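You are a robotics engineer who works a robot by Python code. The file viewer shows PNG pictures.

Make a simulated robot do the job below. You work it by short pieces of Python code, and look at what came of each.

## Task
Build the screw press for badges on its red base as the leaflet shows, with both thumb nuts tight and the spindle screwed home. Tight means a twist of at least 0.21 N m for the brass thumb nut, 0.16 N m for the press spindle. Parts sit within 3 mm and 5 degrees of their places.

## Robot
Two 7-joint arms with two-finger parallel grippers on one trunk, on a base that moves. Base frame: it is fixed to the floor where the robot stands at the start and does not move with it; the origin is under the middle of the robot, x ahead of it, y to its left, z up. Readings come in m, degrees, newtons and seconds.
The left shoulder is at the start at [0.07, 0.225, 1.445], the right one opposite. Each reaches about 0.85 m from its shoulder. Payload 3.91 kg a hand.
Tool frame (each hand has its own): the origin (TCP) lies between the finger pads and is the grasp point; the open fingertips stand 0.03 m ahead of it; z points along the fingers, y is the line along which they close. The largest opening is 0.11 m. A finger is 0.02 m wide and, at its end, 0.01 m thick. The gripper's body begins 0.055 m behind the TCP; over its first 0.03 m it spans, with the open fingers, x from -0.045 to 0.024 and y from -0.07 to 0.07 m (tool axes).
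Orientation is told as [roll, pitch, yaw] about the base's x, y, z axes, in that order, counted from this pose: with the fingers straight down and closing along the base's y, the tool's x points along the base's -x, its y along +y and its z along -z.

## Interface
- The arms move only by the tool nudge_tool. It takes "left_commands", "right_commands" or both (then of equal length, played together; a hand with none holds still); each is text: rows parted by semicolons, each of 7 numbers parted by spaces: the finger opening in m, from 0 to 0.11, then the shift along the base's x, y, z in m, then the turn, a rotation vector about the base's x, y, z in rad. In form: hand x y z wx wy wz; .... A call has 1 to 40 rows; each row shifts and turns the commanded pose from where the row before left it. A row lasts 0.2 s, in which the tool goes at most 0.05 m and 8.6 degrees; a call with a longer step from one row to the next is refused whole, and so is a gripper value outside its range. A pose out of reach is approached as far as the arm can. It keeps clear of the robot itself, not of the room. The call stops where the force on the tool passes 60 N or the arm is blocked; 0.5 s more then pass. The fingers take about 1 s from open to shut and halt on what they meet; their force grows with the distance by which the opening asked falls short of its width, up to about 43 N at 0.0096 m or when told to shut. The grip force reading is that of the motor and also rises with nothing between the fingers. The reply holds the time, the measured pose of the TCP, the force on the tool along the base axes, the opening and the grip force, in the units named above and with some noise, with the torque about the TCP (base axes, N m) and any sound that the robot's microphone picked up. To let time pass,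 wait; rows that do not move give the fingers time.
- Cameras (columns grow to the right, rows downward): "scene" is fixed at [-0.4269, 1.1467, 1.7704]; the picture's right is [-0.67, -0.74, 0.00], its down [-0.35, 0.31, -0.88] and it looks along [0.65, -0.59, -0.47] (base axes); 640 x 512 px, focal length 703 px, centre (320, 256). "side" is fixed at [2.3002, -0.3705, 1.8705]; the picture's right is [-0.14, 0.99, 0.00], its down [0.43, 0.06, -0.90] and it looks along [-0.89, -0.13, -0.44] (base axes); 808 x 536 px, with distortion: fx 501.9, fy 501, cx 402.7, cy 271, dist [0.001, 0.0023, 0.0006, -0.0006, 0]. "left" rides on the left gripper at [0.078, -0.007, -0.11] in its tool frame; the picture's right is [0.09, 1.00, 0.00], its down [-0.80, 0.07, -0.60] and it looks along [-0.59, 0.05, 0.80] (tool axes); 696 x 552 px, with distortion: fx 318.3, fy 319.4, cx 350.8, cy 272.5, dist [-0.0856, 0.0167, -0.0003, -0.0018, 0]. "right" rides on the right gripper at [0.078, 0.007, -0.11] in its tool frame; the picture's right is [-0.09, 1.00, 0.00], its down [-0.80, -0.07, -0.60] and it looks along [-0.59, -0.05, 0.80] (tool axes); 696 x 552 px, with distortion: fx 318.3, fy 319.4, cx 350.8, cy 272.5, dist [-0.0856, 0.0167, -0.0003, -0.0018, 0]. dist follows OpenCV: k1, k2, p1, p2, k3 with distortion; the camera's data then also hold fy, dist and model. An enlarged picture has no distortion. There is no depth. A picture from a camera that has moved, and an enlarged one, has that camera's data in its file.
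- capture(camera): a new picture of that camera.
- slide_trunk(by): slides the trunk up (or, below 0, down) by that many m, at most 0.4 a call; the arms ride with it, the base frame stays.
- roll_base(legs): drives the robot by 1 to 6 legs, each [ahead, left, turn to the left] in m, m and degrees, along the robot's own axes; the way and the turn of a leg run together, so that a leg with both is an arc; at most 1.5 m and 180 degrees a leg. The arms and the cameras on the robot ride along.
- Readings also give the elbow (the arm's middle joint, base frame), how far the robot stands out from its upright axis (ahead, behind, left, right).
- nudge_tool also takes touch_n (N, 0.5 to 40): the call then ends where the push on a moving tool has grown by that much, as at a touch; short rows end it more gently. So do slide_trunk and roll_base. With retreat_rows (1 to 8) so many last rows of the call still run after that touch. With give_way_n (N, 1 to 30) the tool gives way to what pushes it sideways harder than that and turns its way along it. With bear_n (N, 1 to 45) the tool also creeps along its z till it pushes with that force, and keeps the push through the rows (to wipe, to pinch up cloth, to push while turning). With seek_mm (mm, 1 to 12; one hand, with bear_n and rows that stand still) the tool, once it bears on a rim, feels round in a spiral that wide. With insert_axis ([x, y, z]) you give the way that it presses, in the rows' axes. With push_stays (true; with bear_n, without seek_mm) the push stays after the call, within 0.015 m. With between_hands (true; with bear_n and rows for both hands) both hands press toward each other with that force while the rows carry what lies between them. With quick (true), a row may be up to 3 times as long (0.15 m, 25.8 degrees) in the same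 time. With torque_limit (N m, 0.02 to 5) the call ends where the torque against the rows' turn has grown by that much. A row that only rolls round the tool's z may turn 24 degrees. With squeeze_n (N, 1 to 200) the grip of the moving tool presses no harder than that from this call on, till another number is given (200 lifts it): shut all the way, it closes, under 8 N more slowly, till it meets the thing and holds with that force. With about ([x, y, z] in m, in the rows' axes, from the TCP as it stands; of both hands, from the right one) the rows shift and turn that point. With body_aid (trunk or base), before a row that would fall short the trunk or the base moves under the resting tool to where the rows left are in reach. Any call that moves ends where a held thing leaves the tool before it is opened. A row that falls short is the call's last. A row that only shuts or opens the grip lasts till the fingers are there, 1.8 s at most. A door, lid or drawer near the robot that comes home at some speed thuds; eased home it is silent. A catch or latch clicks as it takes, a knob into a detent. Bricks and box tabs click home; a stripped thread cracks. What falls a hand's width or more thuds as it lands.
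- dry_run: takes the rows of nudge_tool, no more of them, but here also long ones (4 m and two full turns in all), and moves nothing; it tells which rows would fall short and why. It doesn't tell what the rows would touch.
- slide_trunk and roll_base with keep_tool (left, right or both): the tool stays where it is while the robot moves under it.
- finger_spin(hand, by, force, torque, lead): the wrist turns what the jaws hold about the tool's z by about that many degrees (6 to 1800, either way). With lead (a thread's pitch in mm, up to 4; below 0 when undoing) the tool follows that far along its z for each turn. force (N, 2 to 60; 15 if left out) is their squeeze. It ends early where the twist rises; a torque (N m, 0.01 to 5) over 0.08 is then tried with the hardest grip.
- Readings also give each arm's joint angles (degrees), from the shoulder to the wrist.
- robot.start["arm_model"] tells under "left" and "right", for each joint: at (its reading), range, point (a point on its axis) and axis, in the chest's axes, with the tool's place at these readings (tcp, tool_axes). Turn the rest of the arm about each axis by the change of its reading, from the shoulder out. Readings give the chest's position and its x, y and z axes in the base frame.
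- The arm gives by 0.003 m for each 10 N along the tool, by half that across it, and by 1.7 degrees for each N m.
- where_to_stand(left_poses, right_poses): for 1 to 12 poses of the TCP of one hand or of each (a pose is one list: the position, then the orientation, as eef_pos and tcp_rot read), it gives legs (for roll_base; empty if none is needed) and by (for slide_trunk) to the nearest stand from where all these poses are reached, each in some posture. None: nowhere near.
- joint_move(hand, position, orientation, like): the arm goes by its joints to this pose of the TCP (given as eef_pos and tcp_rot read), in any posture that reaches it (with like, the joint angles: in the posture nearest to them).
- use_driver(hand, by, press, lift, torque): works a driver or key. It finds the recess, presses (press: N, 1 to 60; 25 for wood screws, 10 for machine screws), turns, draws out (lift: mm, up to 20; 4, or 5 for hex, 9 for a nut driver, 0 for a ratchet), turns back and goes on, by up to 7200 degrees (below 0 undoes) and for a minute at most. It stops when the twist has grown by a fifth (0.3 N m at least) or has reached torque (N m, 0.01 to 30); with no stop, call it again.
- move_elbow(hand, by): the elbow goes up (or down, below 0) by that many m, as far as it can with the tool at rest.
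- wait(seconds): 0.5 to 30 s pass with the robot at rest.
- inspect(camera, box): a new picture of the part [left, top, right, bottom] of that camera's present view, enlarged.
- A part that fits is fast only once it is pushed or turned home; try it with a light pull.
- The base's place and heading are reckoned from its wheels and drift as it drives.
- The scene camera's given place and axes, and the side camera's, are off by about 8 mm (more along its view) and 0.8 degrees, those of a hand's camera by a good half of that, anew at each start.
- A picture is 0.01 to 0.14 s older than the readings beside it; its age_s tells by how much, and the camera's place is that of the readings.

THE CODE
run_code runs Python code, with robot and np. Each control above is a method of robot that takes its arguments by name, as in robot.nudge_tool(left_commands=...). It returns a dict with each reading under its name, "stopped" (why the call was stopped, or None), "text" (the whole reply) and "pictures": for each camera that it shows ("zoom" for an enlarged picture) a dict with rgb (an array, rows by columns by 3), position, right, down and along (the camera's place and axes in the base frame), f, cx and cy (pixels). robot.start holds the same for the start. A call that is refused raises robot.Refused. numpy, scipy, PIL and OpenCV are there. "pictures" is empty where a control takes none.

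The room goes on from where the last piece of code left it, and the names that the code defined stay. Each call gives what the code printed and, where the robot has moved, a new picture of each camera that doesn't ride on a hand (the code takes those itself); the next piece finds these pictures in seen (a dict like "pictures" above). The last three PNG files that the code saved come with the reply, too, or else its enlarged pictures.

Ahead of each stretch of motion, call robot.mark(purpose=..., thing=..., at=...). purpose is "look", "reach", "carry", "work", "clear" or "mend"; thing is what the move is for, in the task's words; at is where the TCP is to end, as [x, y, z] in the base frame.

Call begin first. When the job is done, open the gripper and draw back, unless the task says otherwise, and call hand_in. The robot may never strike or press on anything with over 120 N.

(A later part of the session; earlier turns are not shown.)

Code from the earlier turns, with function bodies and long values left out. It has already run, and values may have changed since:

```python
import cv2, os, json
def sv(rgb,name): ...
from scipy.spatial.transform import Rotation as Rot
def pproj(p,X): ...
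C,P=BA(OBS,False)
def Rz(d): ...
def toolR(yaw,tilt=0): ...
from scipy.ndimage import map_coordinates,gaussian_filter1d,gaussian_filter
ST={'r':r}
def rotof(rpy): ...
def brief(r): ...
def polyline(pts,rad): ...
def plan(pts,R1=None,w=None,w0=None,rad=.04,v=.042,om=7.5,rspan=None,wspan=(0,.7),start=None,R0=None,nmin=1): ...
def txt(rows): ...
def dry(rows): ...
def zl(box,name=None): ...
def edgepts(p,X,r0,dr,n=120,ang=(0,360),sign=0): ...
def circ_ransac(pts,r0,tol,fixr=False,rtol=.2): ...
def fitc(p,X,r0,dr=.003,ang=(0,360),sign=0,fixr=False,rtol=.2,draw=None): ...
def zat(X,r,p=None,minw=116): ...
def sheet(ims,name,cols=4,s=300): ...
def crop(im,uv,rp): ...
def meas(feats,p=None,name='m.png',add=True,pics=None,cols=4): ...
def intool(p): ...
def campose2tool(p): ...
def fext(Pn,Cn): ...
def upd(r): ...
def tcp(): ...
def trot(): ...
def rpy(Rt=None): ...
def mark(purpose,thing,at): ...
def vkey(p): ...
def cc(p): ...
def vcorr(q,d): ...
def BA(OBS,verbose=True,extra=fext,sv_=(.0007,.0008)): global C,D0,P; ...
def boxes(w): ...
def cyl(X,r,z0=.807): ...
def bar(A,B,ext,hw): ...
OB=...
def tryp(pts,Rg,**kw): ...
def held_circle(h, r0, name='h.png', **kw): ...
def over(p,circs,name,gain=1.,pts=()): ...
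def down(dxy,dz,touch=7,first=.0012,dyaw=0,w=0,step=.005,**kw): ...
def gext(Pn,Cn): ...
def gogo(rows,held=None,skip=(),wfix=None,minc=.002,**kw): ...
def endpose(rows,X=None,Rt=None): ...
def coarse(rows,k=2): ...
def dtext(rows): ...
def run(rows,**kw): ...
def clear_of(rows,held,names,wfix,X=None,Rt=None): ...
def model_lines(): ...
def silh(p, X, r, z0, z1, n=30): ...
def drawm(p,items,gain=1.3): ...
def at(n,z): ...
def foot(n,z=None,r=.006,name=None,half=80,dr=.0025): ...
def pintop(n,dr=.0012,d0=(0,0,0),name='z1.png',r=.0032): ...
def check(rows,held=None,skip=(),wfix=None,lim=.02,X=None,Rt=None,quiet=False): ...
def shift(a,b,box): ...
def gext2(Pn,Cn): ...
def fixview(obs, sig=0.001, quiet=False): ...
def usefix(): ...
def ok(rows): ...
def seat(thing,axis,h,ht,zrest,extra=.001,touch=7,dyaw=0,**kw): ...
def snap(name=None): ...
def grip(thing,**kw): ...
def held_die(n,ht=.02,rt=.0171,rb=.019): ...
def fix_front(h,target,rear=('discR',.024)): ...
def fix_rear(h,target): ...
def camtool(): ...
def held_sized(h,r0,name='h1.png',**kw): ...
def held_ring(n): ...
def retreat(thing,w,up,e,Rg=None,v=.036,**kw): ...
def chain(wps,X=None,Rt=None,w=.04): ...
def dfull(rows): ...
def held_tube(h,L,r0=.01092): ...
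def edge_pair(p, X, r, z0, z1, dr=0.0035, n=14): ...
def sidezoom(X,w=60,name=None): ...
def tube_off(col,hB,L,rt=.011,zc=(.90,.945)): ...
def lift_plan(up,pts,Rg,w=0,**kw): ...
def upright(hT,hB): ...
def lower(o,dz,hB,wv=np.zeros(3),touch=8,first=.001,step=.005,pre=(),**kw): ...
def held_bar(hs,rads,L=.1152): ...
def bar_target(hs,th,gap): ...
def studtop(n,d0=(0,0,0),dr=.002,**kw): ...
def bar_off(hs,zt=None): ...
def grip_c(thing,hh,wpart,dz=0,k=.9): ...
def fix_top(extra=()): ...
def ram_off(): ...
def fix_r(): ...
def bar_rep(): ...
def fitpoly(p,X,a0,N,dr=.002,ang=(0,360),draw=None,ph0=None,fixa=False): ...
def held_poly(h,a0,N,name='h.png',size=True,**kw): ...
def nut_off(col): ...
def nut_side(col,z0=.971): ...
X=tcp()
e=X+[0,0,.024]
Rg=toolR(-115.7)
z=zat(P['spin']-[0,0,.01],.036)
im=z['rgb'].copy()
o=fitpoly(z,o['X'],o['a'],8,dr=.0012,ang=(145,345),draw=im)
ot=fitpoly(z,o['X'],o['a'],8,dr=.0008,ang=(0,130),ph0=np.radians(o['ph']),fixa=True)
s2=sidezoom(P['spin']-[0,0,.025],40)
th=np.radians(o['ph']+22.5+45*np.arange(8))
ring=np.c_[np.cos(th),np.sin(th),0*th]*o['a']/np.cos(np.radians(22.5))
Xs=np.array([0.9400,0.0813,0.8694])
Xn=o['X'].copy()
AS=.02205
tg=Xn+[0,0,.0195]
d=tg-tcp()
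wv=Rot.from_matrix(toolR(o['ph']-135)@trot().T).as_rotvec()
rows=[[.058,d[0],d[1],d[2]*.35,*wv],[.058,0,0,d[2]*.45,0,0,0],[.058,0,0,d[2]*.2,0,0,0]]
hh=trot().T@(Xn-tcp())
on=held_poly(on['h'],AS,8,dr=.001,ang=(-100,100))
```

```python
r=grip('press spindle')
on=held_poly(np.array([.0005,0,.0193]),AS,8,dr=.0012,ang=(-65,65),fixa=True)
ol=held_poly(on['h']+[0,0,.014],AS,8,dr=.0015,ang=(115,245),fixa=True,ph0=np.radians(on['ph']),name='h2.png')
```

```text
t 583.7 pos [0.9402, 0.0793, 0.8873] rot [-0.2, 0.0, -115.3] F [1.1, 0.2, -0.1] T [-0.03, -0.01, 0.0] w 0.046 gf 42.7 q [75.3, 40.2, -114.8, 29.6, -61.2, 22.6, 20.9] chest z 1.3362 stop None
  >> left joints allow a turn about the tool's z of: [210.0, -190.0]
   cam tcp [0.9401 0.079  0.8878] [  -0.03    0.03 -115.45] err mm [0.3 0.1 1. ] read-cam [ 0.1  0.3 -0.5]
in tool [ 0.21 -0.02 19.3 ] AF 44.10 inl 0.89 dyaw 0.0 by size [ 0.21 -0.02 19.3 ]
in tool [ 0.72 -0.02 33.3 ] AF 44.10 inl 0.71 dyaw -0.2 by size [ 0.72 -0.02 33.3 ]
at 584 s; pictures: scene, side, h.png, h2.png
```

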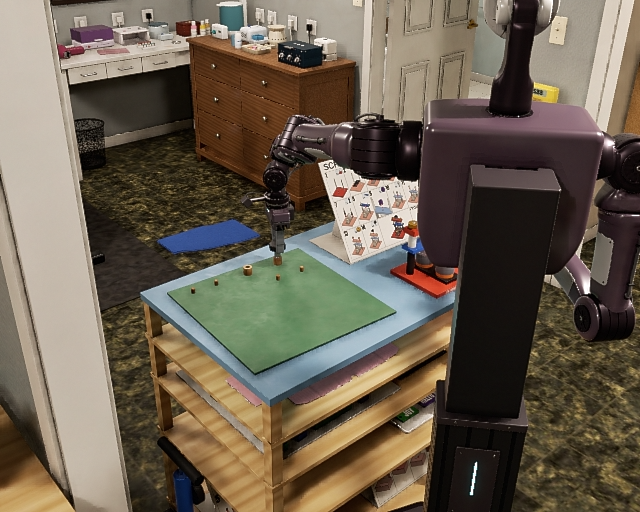

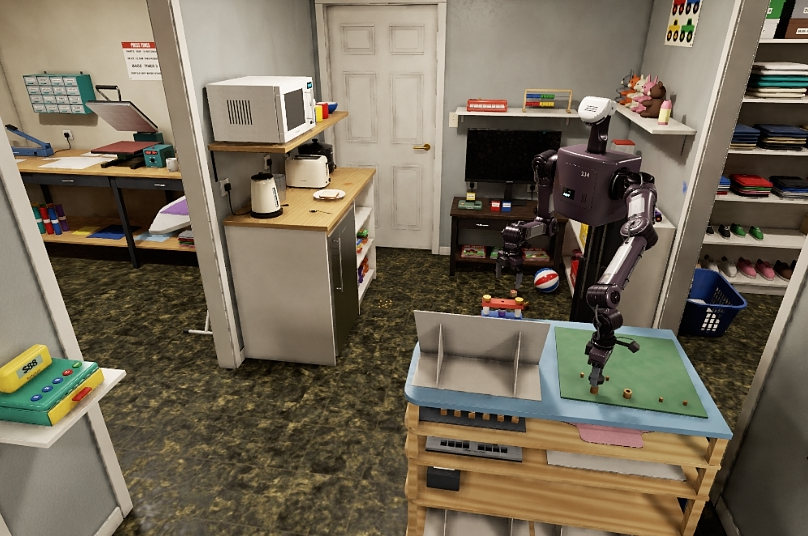

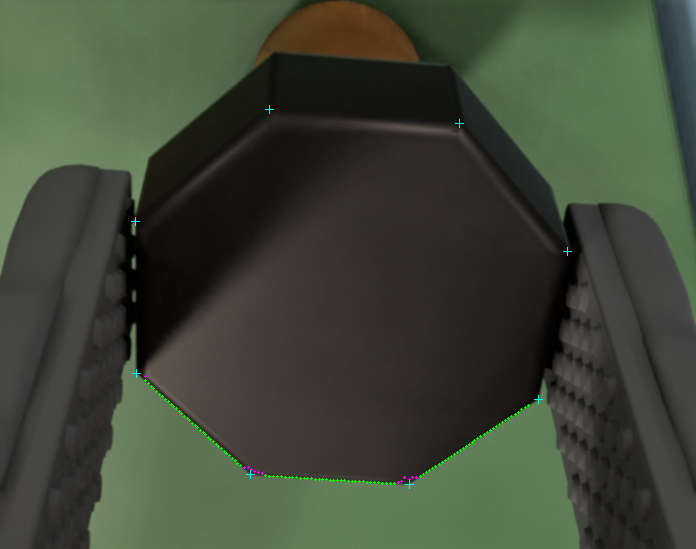

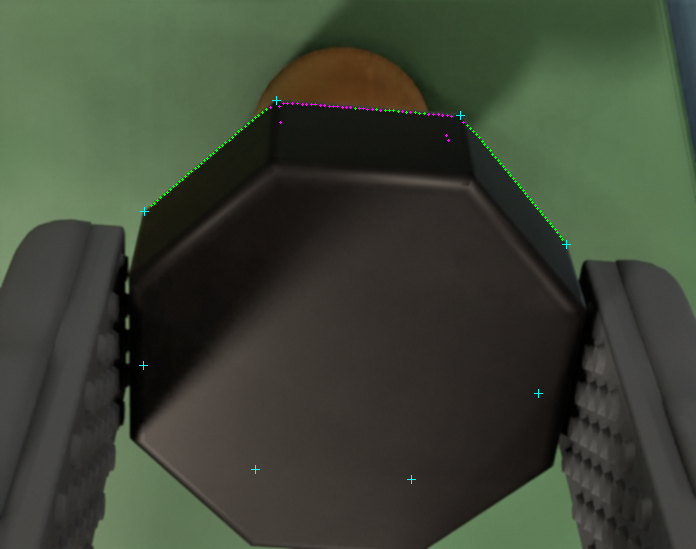

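```python
OB.pop('spin',None)
OB['hold_spin']=cyl([0.940,0.081,0.8282],.012)
hS=np.array([.0004,0,.0193]);LS=.0632;hB=hS+[0,0,LS]
Rg=toolR(-98)
tgt=P['redH']+[.0002,.0003,.0045]-Rg@hB
X=tcp()
rows=lift_plan(.03,[X+[0,0,.052],[0.83,0.0,1.005],[0.715,-0.175,1.062],tgt+[0.018,0.002,.008],tgt],Rg,rad=.035)
check(rows,held=('cyl',hS,.024,.014),wfix=.046)
mark('carry','press spindle',tgt)
r=gogo(rows,held=('cyl',hS,.006,LS),skip=('hold_spin',),wfix=.046)
sv(ST['pic']['rgb'],'l.png')
z=zat(P['redH'],.02);sv(z['rgb'],'z1.png')
s=sidezoom(np.r_[P['redH'][:2],.975],50,'z2.png')
```

```text
15 rows; near: 
15 rows; near: redP/held 5mm@14
every row is in reach
t 587.8 pos [0.6537, -0.2174, 1.0409] rot [-0.1, 0.0, -98.1] F [0.6, 0.3, -1.5] T [0.02, 0.02, 0.02] w 0.046 gf 42.8 q [100.3, 14.6, -115.7, 67.7, -72.0, 17.8, 93.9] chest z 1.3366 stop None
  >> left joints allow a turn about the tool's z of: [280.0, -80.0]
   cam tcp [ 0.6545 -0.2173  1.0412] [ -0.09  -0.14 -98.22] err mm [ 0.8  0.4 -0.8] read-cam [-0.8 -0.1 -0.3]
at 588 s; pictures: scene, side, l.png, z1.png, z2.png
```

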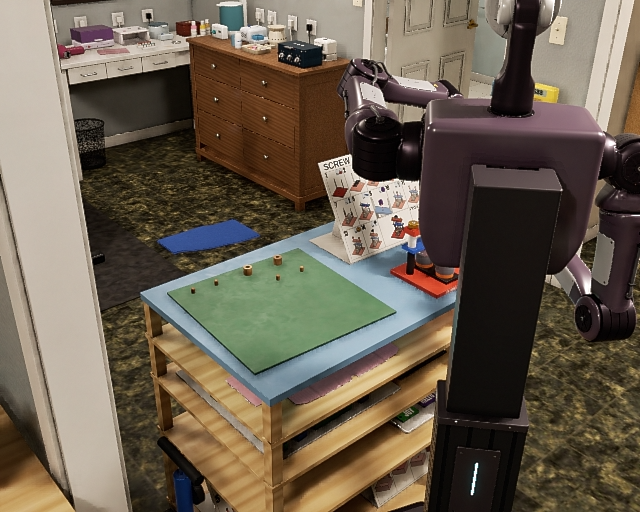

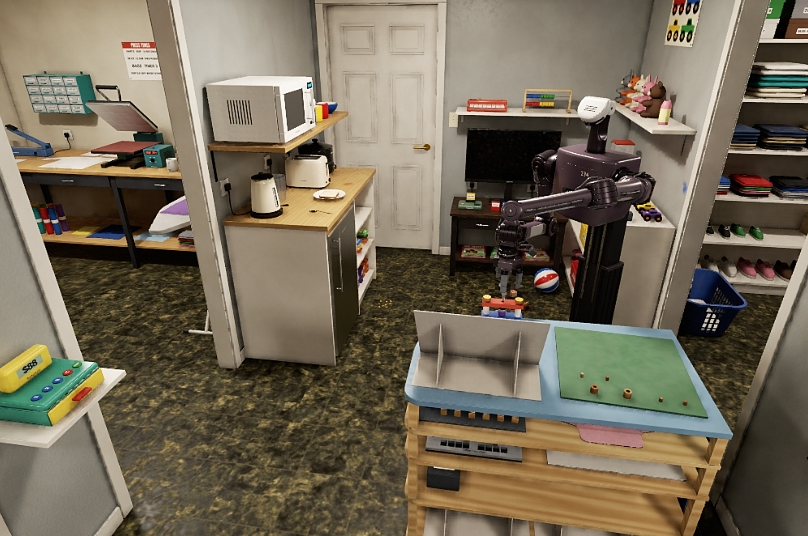

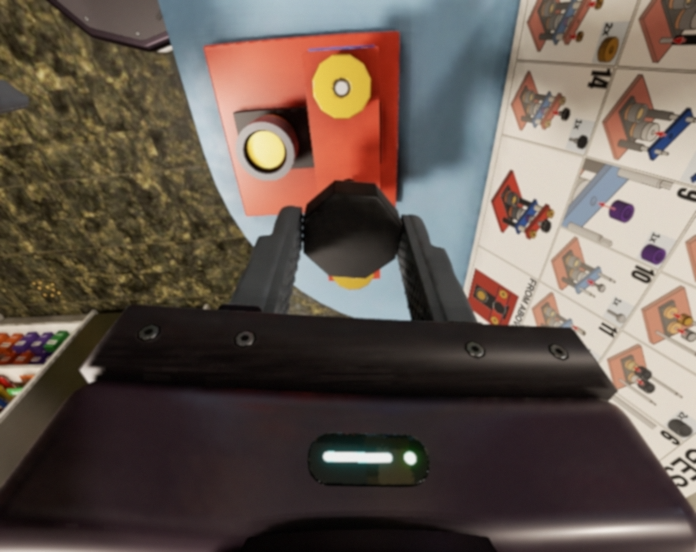

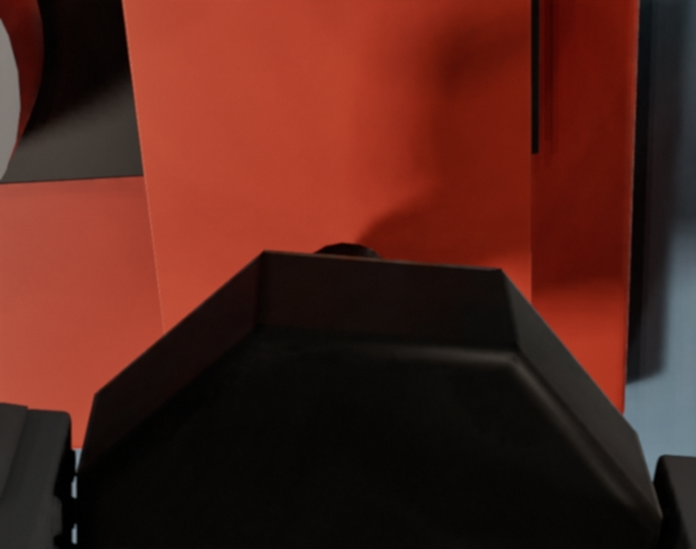

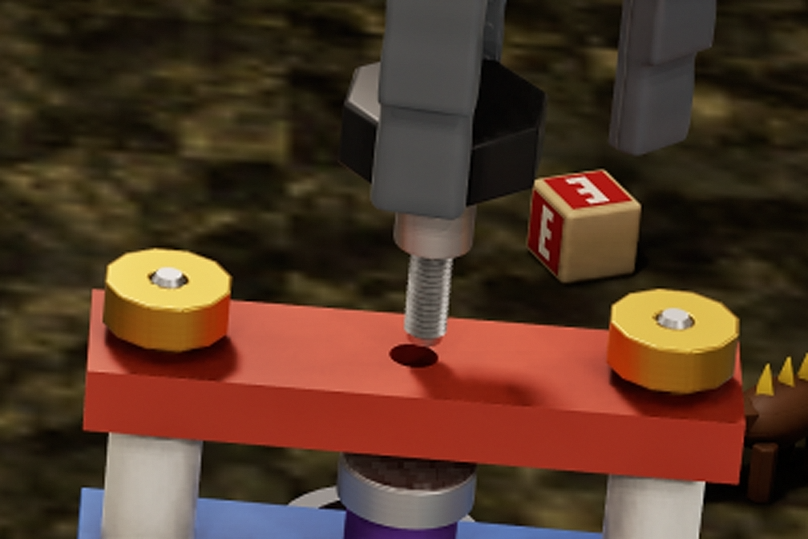

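```python
def spin_off(zlo=.004,zhi=.02):
    mm,sL=fix_top()
    Xb=tcp()+trot()@hB;print('tip',Xb,'off hole',np.round((Xb-P['redH'])*1000,2))
    s=sidezoom(np.r_[P['redH'][:2],.975],50)
    b1,u,e1=edge_pair(s,Xb,.005,Xb[2]+zlo,Xb[2]+zhi,dr=.003);Xk=tcp()+trot()@hS
    b2,u,e2=edge_pair(s,Xk,.009,Xk[2]-.034,Xk[2]-.029,dr=.003)
    b3,u,e3=edge_pair(s,Xk,.0238,Xk[2]-.012,Xk[2]-.003,dr=.003)
    print('side: thread %.2f (%.2f) collar %.2f (%.2f) knob %.2f (%.2f)'%(((Xb-P['redH'])@u+b1)*1000,e1*1000,((Xk-P['redH'])@u+b2)*1000,e2*1000,((Xk-P['redH'])@u+b3)*1000,e3*1000))
    sv(drawm(s,[('c',Xb,.004),('c',Xk-[0,0,.036],.009),('c',P['redH'],.0055)],1.5),'z2.png');return s,Xb
s,Xb=spin_off()
o_=fitc(s,P['redH'],.0055,dr=.0015,fixr=True,ang=(-100,100));print('hole in side',np.round((o_['X']-P['redH'])*1000,2),o_['inl'])
z=zat(P['redH'],.012);im=z['rgb'].copy();o_=fitc(z,P['redH'],.0055,dr=.0015,fixr=True,ang=(55,120),draw=im);print('hole in hand cam',np.round((o_['X']-P['redH'])*1000,2),o_['inl']);sv(im,'z1.png')
q=cc(s);zs=np.linspace(Xb[2]+.004,Xb[2]+.021,341);prof=0
for a in (-.6,-.3,0,.3,.6):
    uv=pproj(q,np.c_[np.tile(Xb[:2]+[0,.001]+np.array([np.cos(a),np.sin(a)])*.005,(len(zs),1)),zs]);prof=prof+map_coordinates(s['rgb'].astype(float).mean(2),[uv[:,1],uv[:,0]],order=1)
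pf=prof-gaussian_filter1d(prof,30);ps=np.linspace(.8,3.5,271);A=[abs((pf*np.hanning(len(pf))*np.exp(2j*np.pi*zs*1000/p_)).sum()) for p_ in ps];print('pitch',ps[np.argmax(A)])
```

```text
ringF [ 0.5788 -0.2184  0.862 ] d [-1.32 -1.19] D 51.87 inl 0.98 n 120
stud colL [-0.53 -0.75  0.  ] D 5.98 inl 1.00
view shift [ 0.56  0.66 -1.05] res [-0.3  0.1  1.1 -0.7] tcp [ 0.655  -0.2167  1.0401]
tip [ 0.6549 -0.2165  0.9576] off hole [1.38 1.15 2.63]
side: thread 2.33 (-0.22) collar 2.32 (0.02) knob 1.53 (-1.64)
hole in side [0.66 0.47 0.  ] 0.8166666666666667
hole in hand cam [0.27 0.29 0.  ] 1.0
pitch 1.4900000000000002
at 588 s; pictures: m.png, z2.png, z1.png
```

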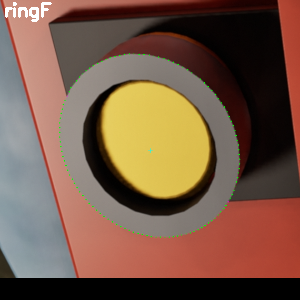

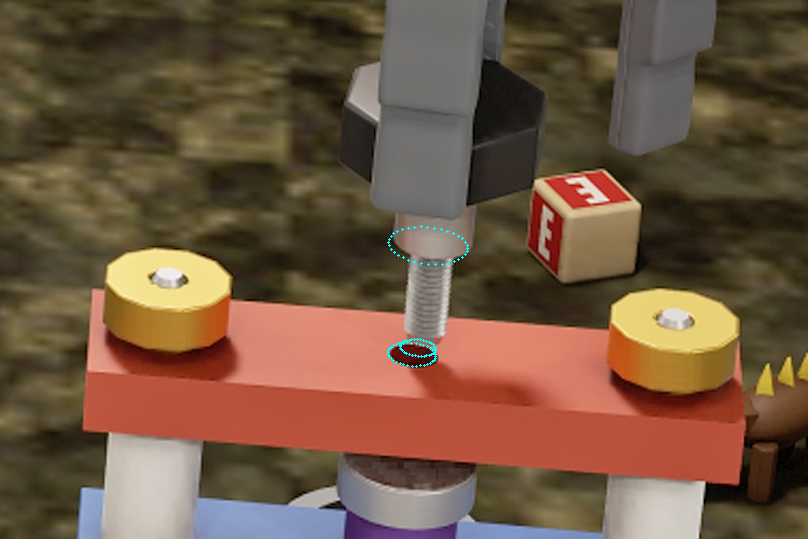

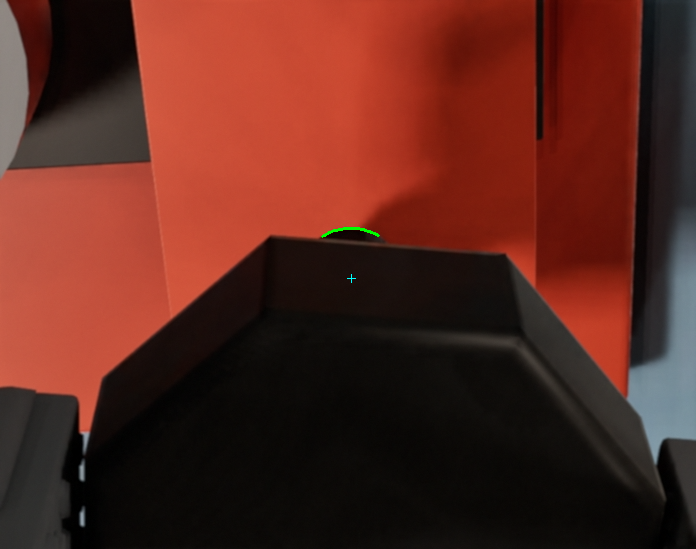

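```python
P['redH']=P['redH']+[.00027,.00035,0]
mark('carry','press spindle',tcp()+[-.0011,-.0017,-.02])
r=run([[0,-.0011,-.0017,-.0015,0,0,0]],touch_n=4)
s,Xb=spin_off()
```

```text
t 588.5 pos [0.6528, -0.2189, 1.0396] rot [-0.1, -0.1, -98.1] F [0.0, 0.0, -1.0] T [0.0, 0.01, 0.01] w 0.046 gf 43.3 q [100.1, 14.3, -115.6, 67.4, -72.0, 17.7, 94.0] chest z 1.3366 stop None
  >> left joints allow a turn about the tool's z of: [280.0, -80.0]
   cam tcp [ 0.6537 -0.2188  1.0396] [ -0.06   0.05 -98.13] err mm [-0.2 -0.4  1. ] read-cam [-0.9 -0.1 -0. ]
ringF [ 0.5802 -0.2176  0.862 ] d [ 0.06 -0.47] D 51.68 inl 1.00 n 120
stud colL [ 0.51 -0.51  0.  ] D 5.96 inl 1.00
view shift [-0.44  0.45 -0.37] res [-0.4 -0.2  0.8  0.1] tcp [ 0.6533 -0.2183  1.0393]
tip [ 0.6533 -0.2178  0.9568] off hole [-0.59 -0.58  1.76]
side: thread 0.44 (-0.19) collar 0.43 (0.02) knob -0.33 (-1.72)
at 589 s; pictures: scene, side, m.png, z2.png
```

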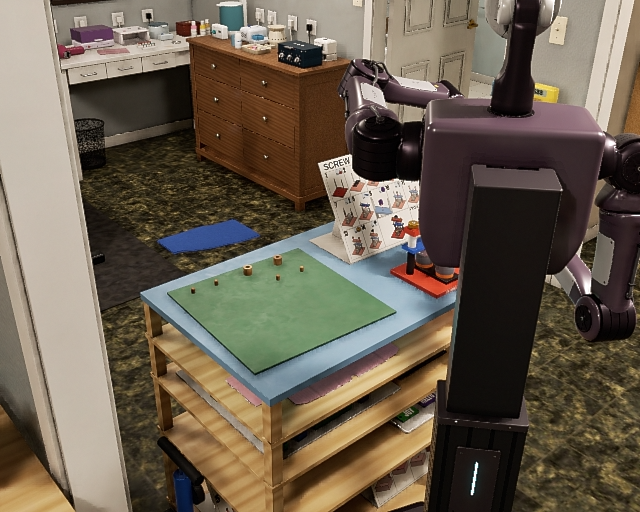

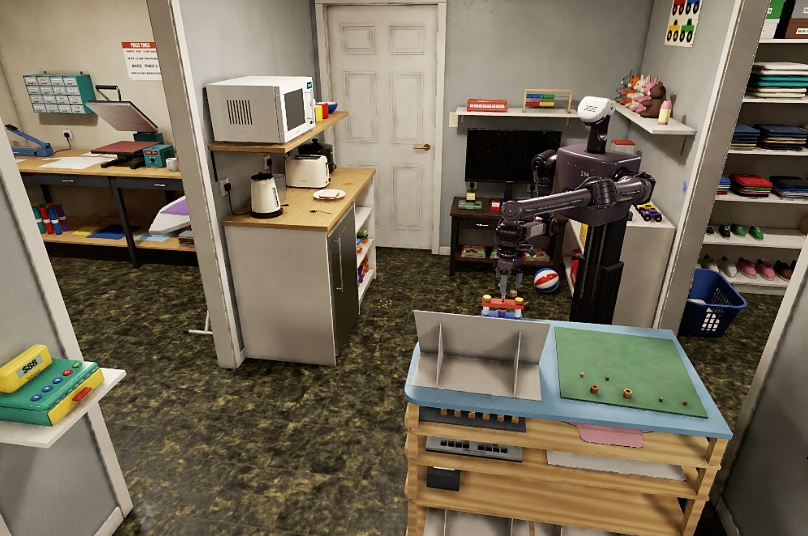

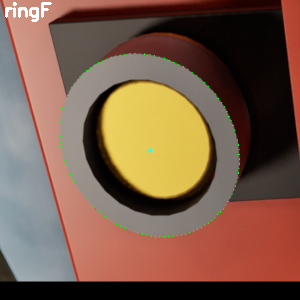

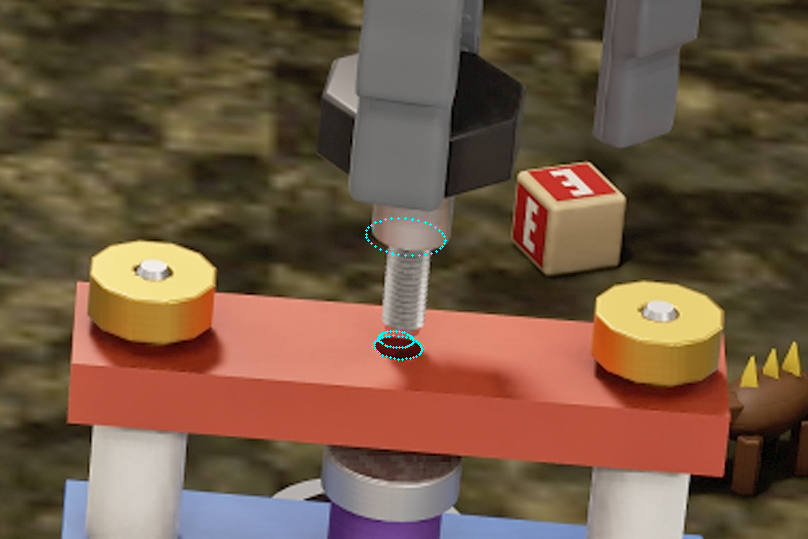

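```python
r=run([[0,.0005,0,-.001,0,0,0]]+[[0,0,0,-.0015,0,0,0]]*4+[[0,0,0,-.002,0,0,0]]*12,touch_n=4)
mm,sL=fix_top();Xk=tcp()+trot()@hS;print('knob top',Xk,'tip',tcp()+trot()@hB)
s=sidezoom(np.r_[P['redH'][:2],.965],50);sv(drawm(s,[('c',Xk-[0,0,.036],.009),('c',P['redH'],.0055)],1.5),'z2.png')
on=held_poly(hS,AS,8,dr=.0012,ang=(-65,65),fixa=True)
```

```text
t 592.1 pos [0.6533, -0.2188, 1.0155] rot [0.0, -0.1, -98.1] F [-1.4, 2.5, 0.8] T [-0.02, -0.03, 0.0] w 0.046 gf 42.8 q [97.4, 13.6, -116.2, 65.8, -70.1, 16.3, 93.6] chest z 1.3366 stop stopped in row 15 (left hand): the force on the tool changed by as much as was asked; the commanded pose now lies on the row's line, as far along as the tool got
  >> left joints allow a turn about the tool's z of: [280.0, -80.0] | stopped in row 15 (left hand): the force on the tool changed by as much as was asked; the commanded pose now lies on the row's line, as far along as the tool got
   cam tcp [ 0.6527 -0.2193  1.0165] [ -0.01  -0.16 -98.13] err mm [-1.  -1.   8.3] read-cam [ 0.6  0.5 -1. ]
ringF [ 0.5783 -0.2189  0.862 ] d [-1.82 -1.69] D 51.95 inl 0.99 n 120
stud colL [-1.13 -1.08  0.  ] D 5.99 inl 1.00
view shift [ 1.12  0.96 -1.24] res [-0.1  0.2  0.7 -1.1] tcp [ 0.6539 -0.2183  1.0153]
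knob top [ 0.6539 -0.218   0.996 ] tip [ 0.6539 -0.2181  0.9328]
in tool [ 0.24  0.   19.3 ] AF 44.10 inl 0.88 dyaw 0.1 by size [ 0.24  0.   19.3 ]
at 592 s; pictures: scene, side, m.png, z2.png, h.png
```

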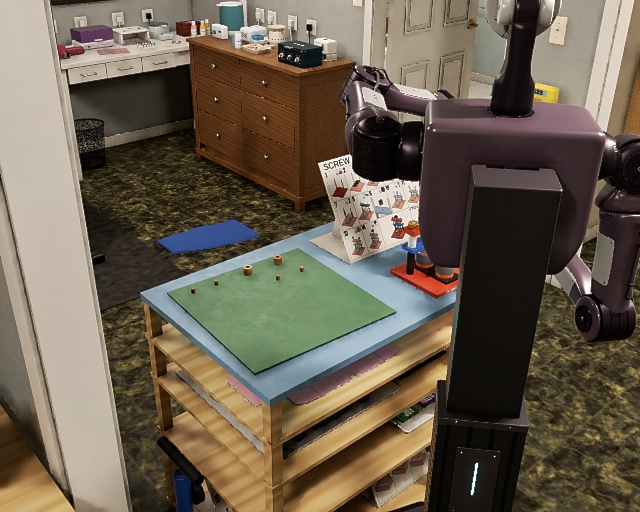

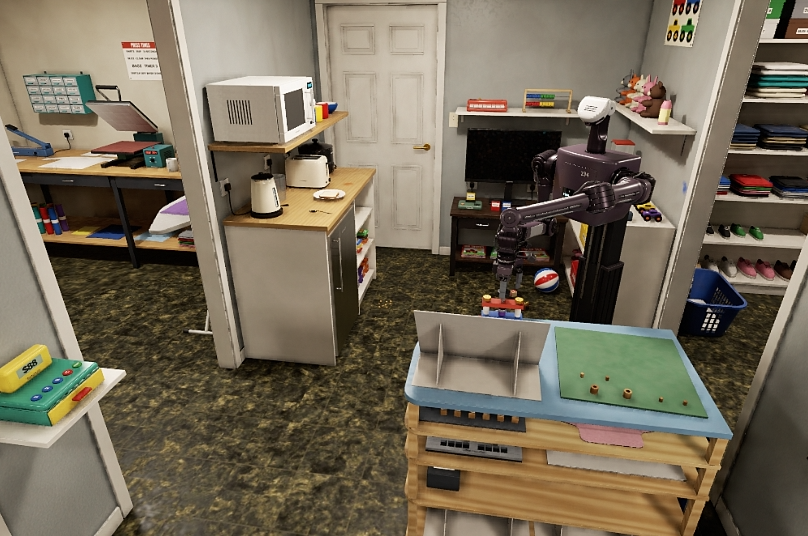

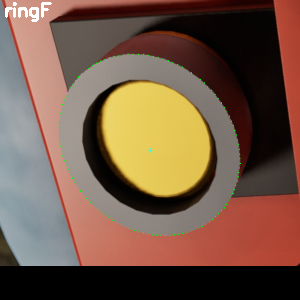

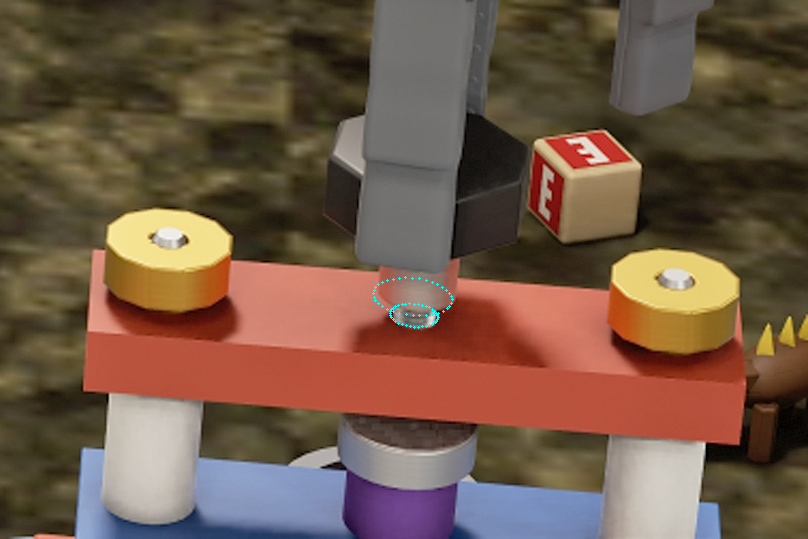

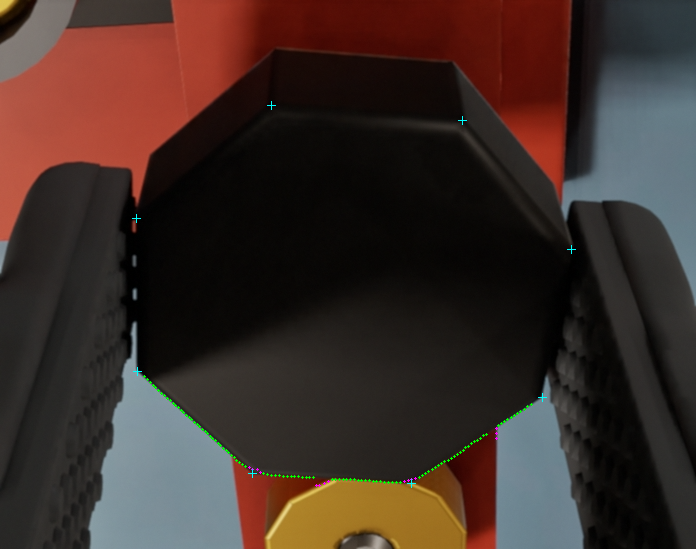

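```python
mark('work','press spindle',tcp()-[0,0,.005])
r=upd(robot.finger_spin(hand='left',by=1800,force=15,torque=0.25,lead=1.5))
brief(r)
snap('l.png');print(tcp(),rpy())
s=sidezoom(np.r_[P['redH'][:2],.965],50,'z2.png')
```

```text
t 658.1 pos [0.652, -0.2193, 1.0127] rot [0.2, 0.4, 1.1] F [0.4, -0.8, -1.5] T [-0.01, 0.0, 0.03] w 0.0715 gf 0.1 q [97.5, 13.4, -117.4, 65.7, -69.2, 17.1, -166.7] chest z 1.3379 stop None
  >> fingers rolled: 1160.0 | strokes: 7
[ 0.6533 -0.218   1.0134] [0.2274 0.2482 1.1865]
at 658 s; pictures: scene, side, l.png, z2.png
```

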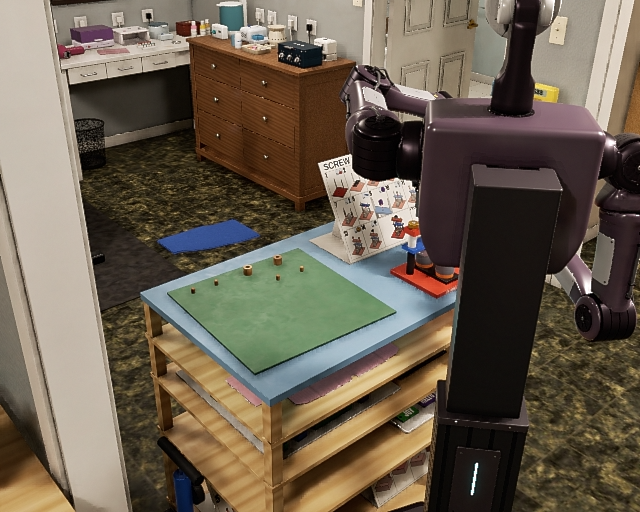

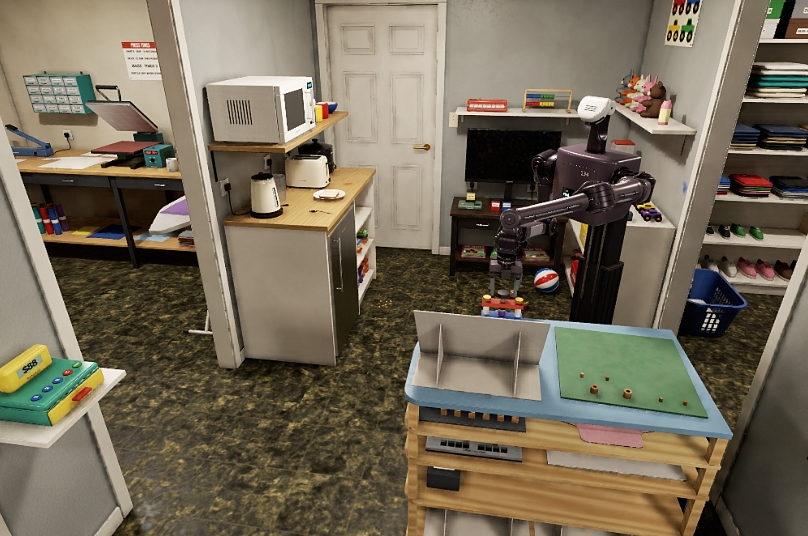

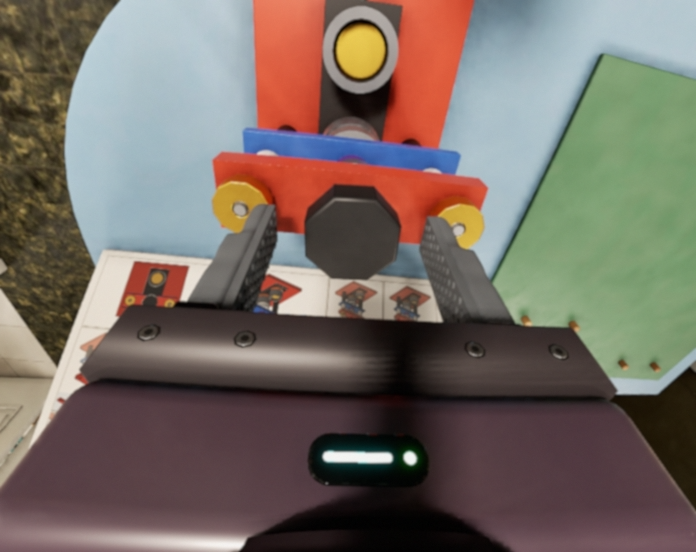

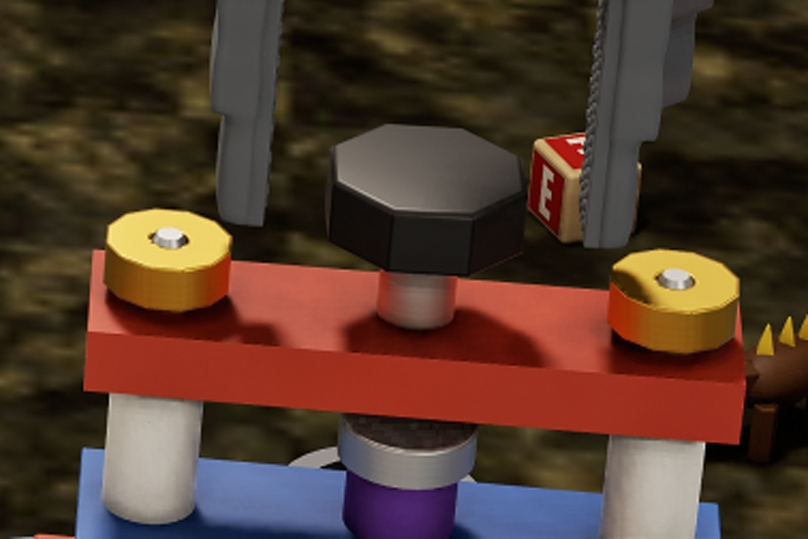

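```python
def collar():
    s=sidezoom(np.r_[P['redH'][:2],.965],40);im=s['rgb'].copy()
    o_=fitc(s,P['redH'],.009,dr=.004,fixr=True,ang=(-70,70),draw=im);q=cc(s);d=P['redH']-q['position'];k=d[2]/d[0]
    ot=fitpoly(s,np.r_[P['redH'][:2],.991],.0221,8,dr=.003,ang=(100,260),fixa=True,draw=im)
    print('collar foot',np.round((o_['X']-P['redH'])*1000,2),'inl %.2f'%o_['inl'],'gap %.2f'%(-(o_['X'][0]-P['redH'][0]-.0003)*k*1000),'knob top %.4f'%(.991-(ot['X'][0]-P['redH'][0]-.0003)*k),'ph %.1f inl %.2f'%(ot['ph'],ot['inl']));sv(im,'z2.png')
collar()
on=held_poly(np.array([0,0,tcp()[2]-.9915]),AS,8,dr=.002,ang=(-100,100))
```

```text
collar foot [-2.76  0.02  0.  ] inl 0.51 gap 1.69 knob top 0.9927 ph 44.2 inl 0.33
in tool [-1.66  0.58 21.89] AF 44.66 inl 0.50 dyaw 1.1 by size [-0.69  0.48 20.27]
at 658 s; pictures: z2.png, h.png
```

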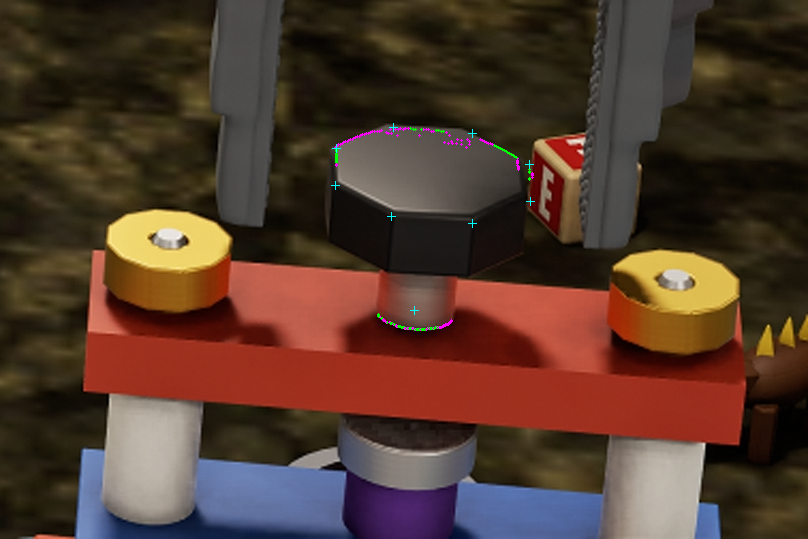

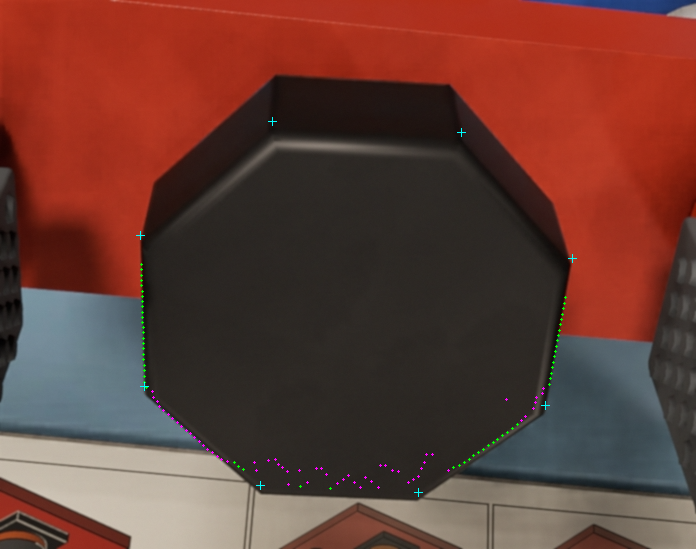

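```python
mark('work','press spindle',tcp()-[0,0,.0017])
r=upd(robot.finger_spin(hand='left',by=900,force=15,torque=0.25,lead=1.5))
brief(r)
snap('l.png');print(tcp(),rpy())
collar()
```

```text
t 695.6 pos [0.6521, -0.2167, 1.0139] rot [-0.2, -0.6, 136.8] F [0.1, 0.3, -0.7] T [0.0, 0.01, 0.02] w 0.0704 gf 0.0 q [86.0, 15.5, -94.9, 59.7, -83.3, -0.1, -40.6] chest z 1.3379 stop the twist at the wrist rose to the torque asked for
  >> fingers rolled: 260.0 | strokes: 4 | stopped: the twist at the wrist rose to the torque asked for
[ 0.6524 -0.2177  1.0136] [ -0.2189  -0.5815 136.7111]
collar foot [-1.36  0.21  0.  ] inl 0.48 gap 0.92 knob top 0.9921 ph 43.8 inl 0.49
at 696 s; pictures: scene, side, l.png, z2.png
```

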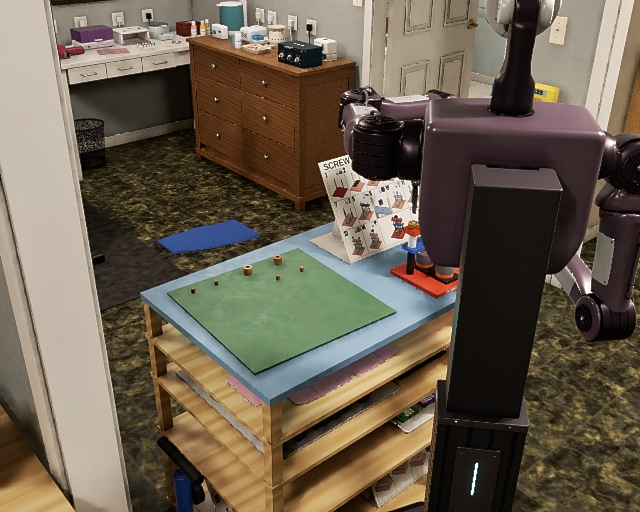

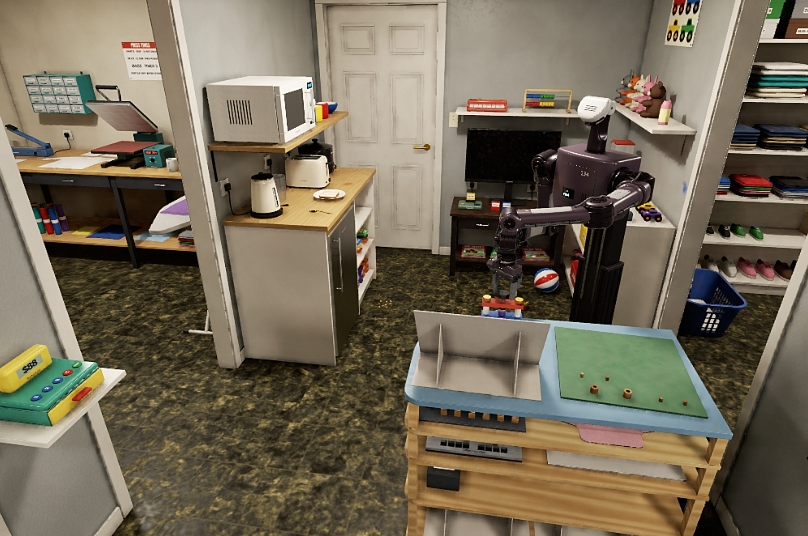

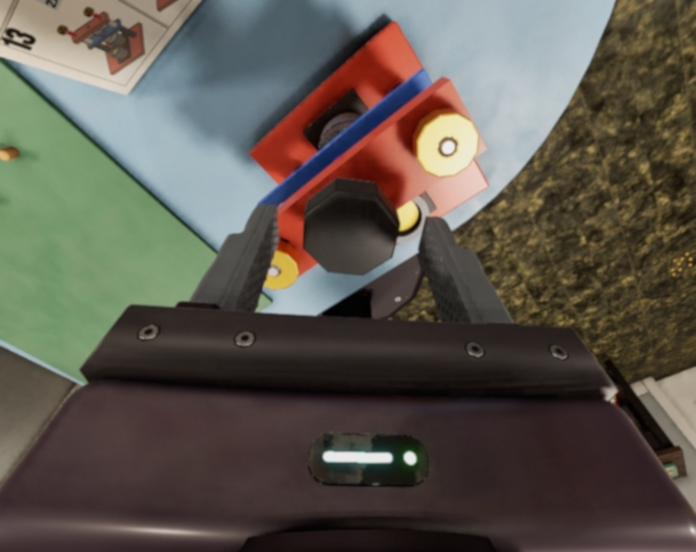

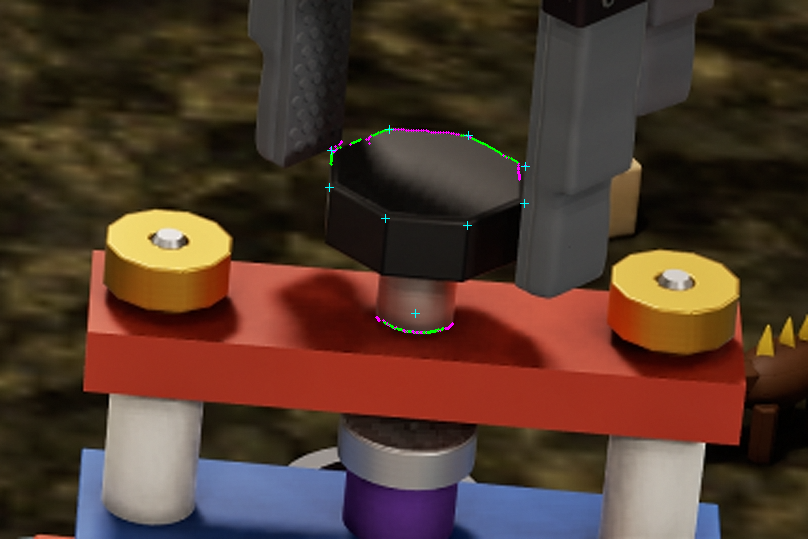

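```python
s=sidezoom(np.r_[P['redH'][:2],.95],30)
im=cv2.resize(drawm(s,[],1.5)[150:420,250:600],None,fx=2.4,fy=2.4,interpolation=cv2.INTER_CUBIC);sv(im,'z1.png')
im=cv2.resize(drawm(s,[('c',P['redH']+[.0003,0,0],.009),('c',P['redH']+[.0003,0,0],.008)],1.5)[150:420,250:600],None,fx=2.4,fy=2.4,interpolation=cv2.INTER_CUBIC);sv(im,'z2.png')
b,u,e=edge_pair(s,P['redH'],.009,.958,.966,dr=.002);print(b*1000,e*1000)
zl([250,100,460,266],'z3.png');
```

```text
0.07016201812730118 -0.13208051219444453
at 696 s; pictures: z1.png, z2.png, z3.png
```

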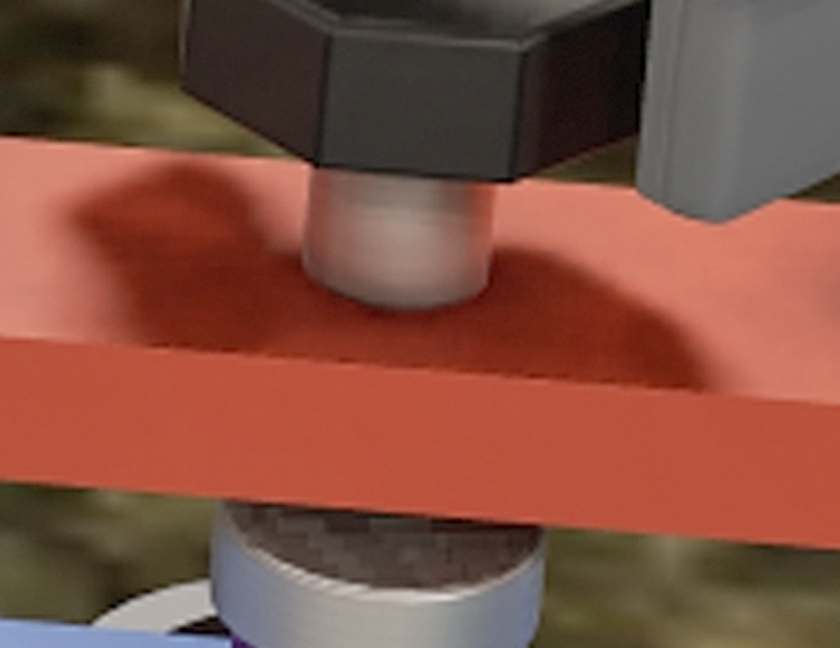

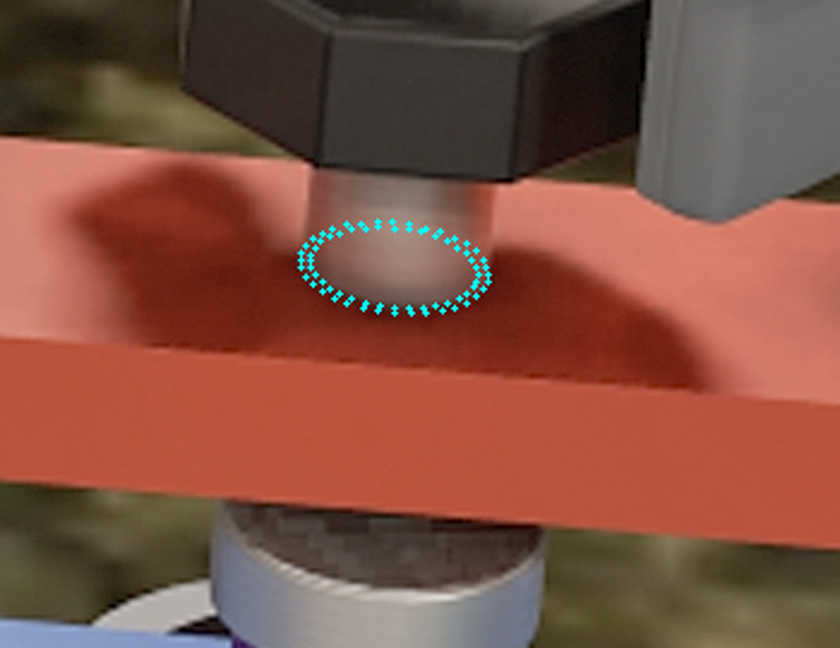

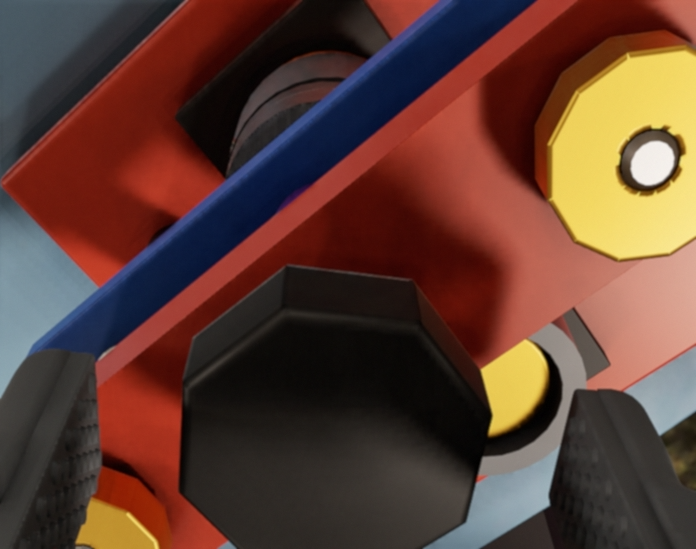

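```python
on=held_poly(np.array([0,0,tcp()[2]-.992]),AS,8,dr=.003,ang=(-100,100));on=held_poly(on['h'],AS,8,dr=.001,ang=(-100,100))
hk=on['hs'];sh=trot()@np.array([np.clip(hk[0],-.0015,.0015)*.7,np.clip(hk[1],-.002,.002)*.9,.0015])
mark('work','press spindle',tcp()+sh)
r=run([[.056,*sh,0,0,0],[0,0,0,0,0,0,0]])
on=held_poly(on['h']*[.3,0,1]-[0,0,.0015],AS,8,dr=.0025,ang=(-65,65),fixa=True);print('knob phase',(rpy()[2]+on['dyaw']+90)%45)
r=run([[0,0,0,0,0,0,np.radians(-.45)]]*3)
r_=upd(robot.wait(seconds=.5));print(r_['time_s'],r_['left_ft_torque'],r_['left_tcp_rot'])
snap();on=held_poly(on['h'],AS,8,dr=.001,ang=(-65,65),fixa=True);print('knob phase',(rpy()[2]+on['dyaw']+90)%45,rpy())
```

```text
in tool [ 0.41 -0.31 21.57] AF 43.84 inl 1.00 dyaw -2.7 by size [-0.03 -0.26 22.33]
in tool [ 0.41 -0.31 21.57] AF 43.84 inl 0.94 dyaw -2.7 by size [-0.04 -0.27 22.34]
t 697.0 pos [0.653, -0.2172, 1.0124] rot [-0.1, -0.6, 136.8] F [1.3, -1.1, 2.2] T [0.01, 0.0, -0.07] w 0.046 gf 42.9 q [86.5, 15.5, -96.4, 59.8, -82.2, 1.0, -40.3] chest z 1.3392 stop None
  >> left joints allow a turn about the tool's z of: [160.0, -210.0]
   cam tcp [ 0.6537 -0.2182  1.0126] [ -0.05  -0.62 136.74] err mm [ 1.1 -0.7  0.6] read-cam [-0.7  1.  -0.2]
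in tool [-0.04 -0.07 20.07] AF 44.10 inl 1.00 dyaw -2.5 by size [-0.04 -0.07 20.07]
knob phase 44.252468578410344
t 698.0 pos [0.653, -0.2172, 1.0124] rot [-0.1, -0.6, 136.2] F [1.4, -1.5, 3.0] T [0.0, -0.04, 0.27] w 0.046 gf 43.3 q [89.8, 15.1, -102.6, 61.3, -79.1, 6.0, -38.6] chest z 1.3378 stop None
  >> left joints allow a turn about the tool's z of: [160.0, -210.0]
   cam tcp [ 0.6534 -0.2182  1.0119] [ -0.1   -0.55 136.25] err mm [-0.2  0.  -0.7] read-cam [-0.4  1.   0.5]
698.5 [-0.02, 0.02, 0.22] [-0.1, -0.6, 136.2]
in tool [-0.04 -0.07 20.07] AF 44.10 inl 0.91 dyaw -2.5 by size [-0.04 -0.07 20.07]
knob phase 43.77755084225501 [ -0.0967  -0.5529 136.2488]
at 699 s; pictures: scene, side, h.png
```

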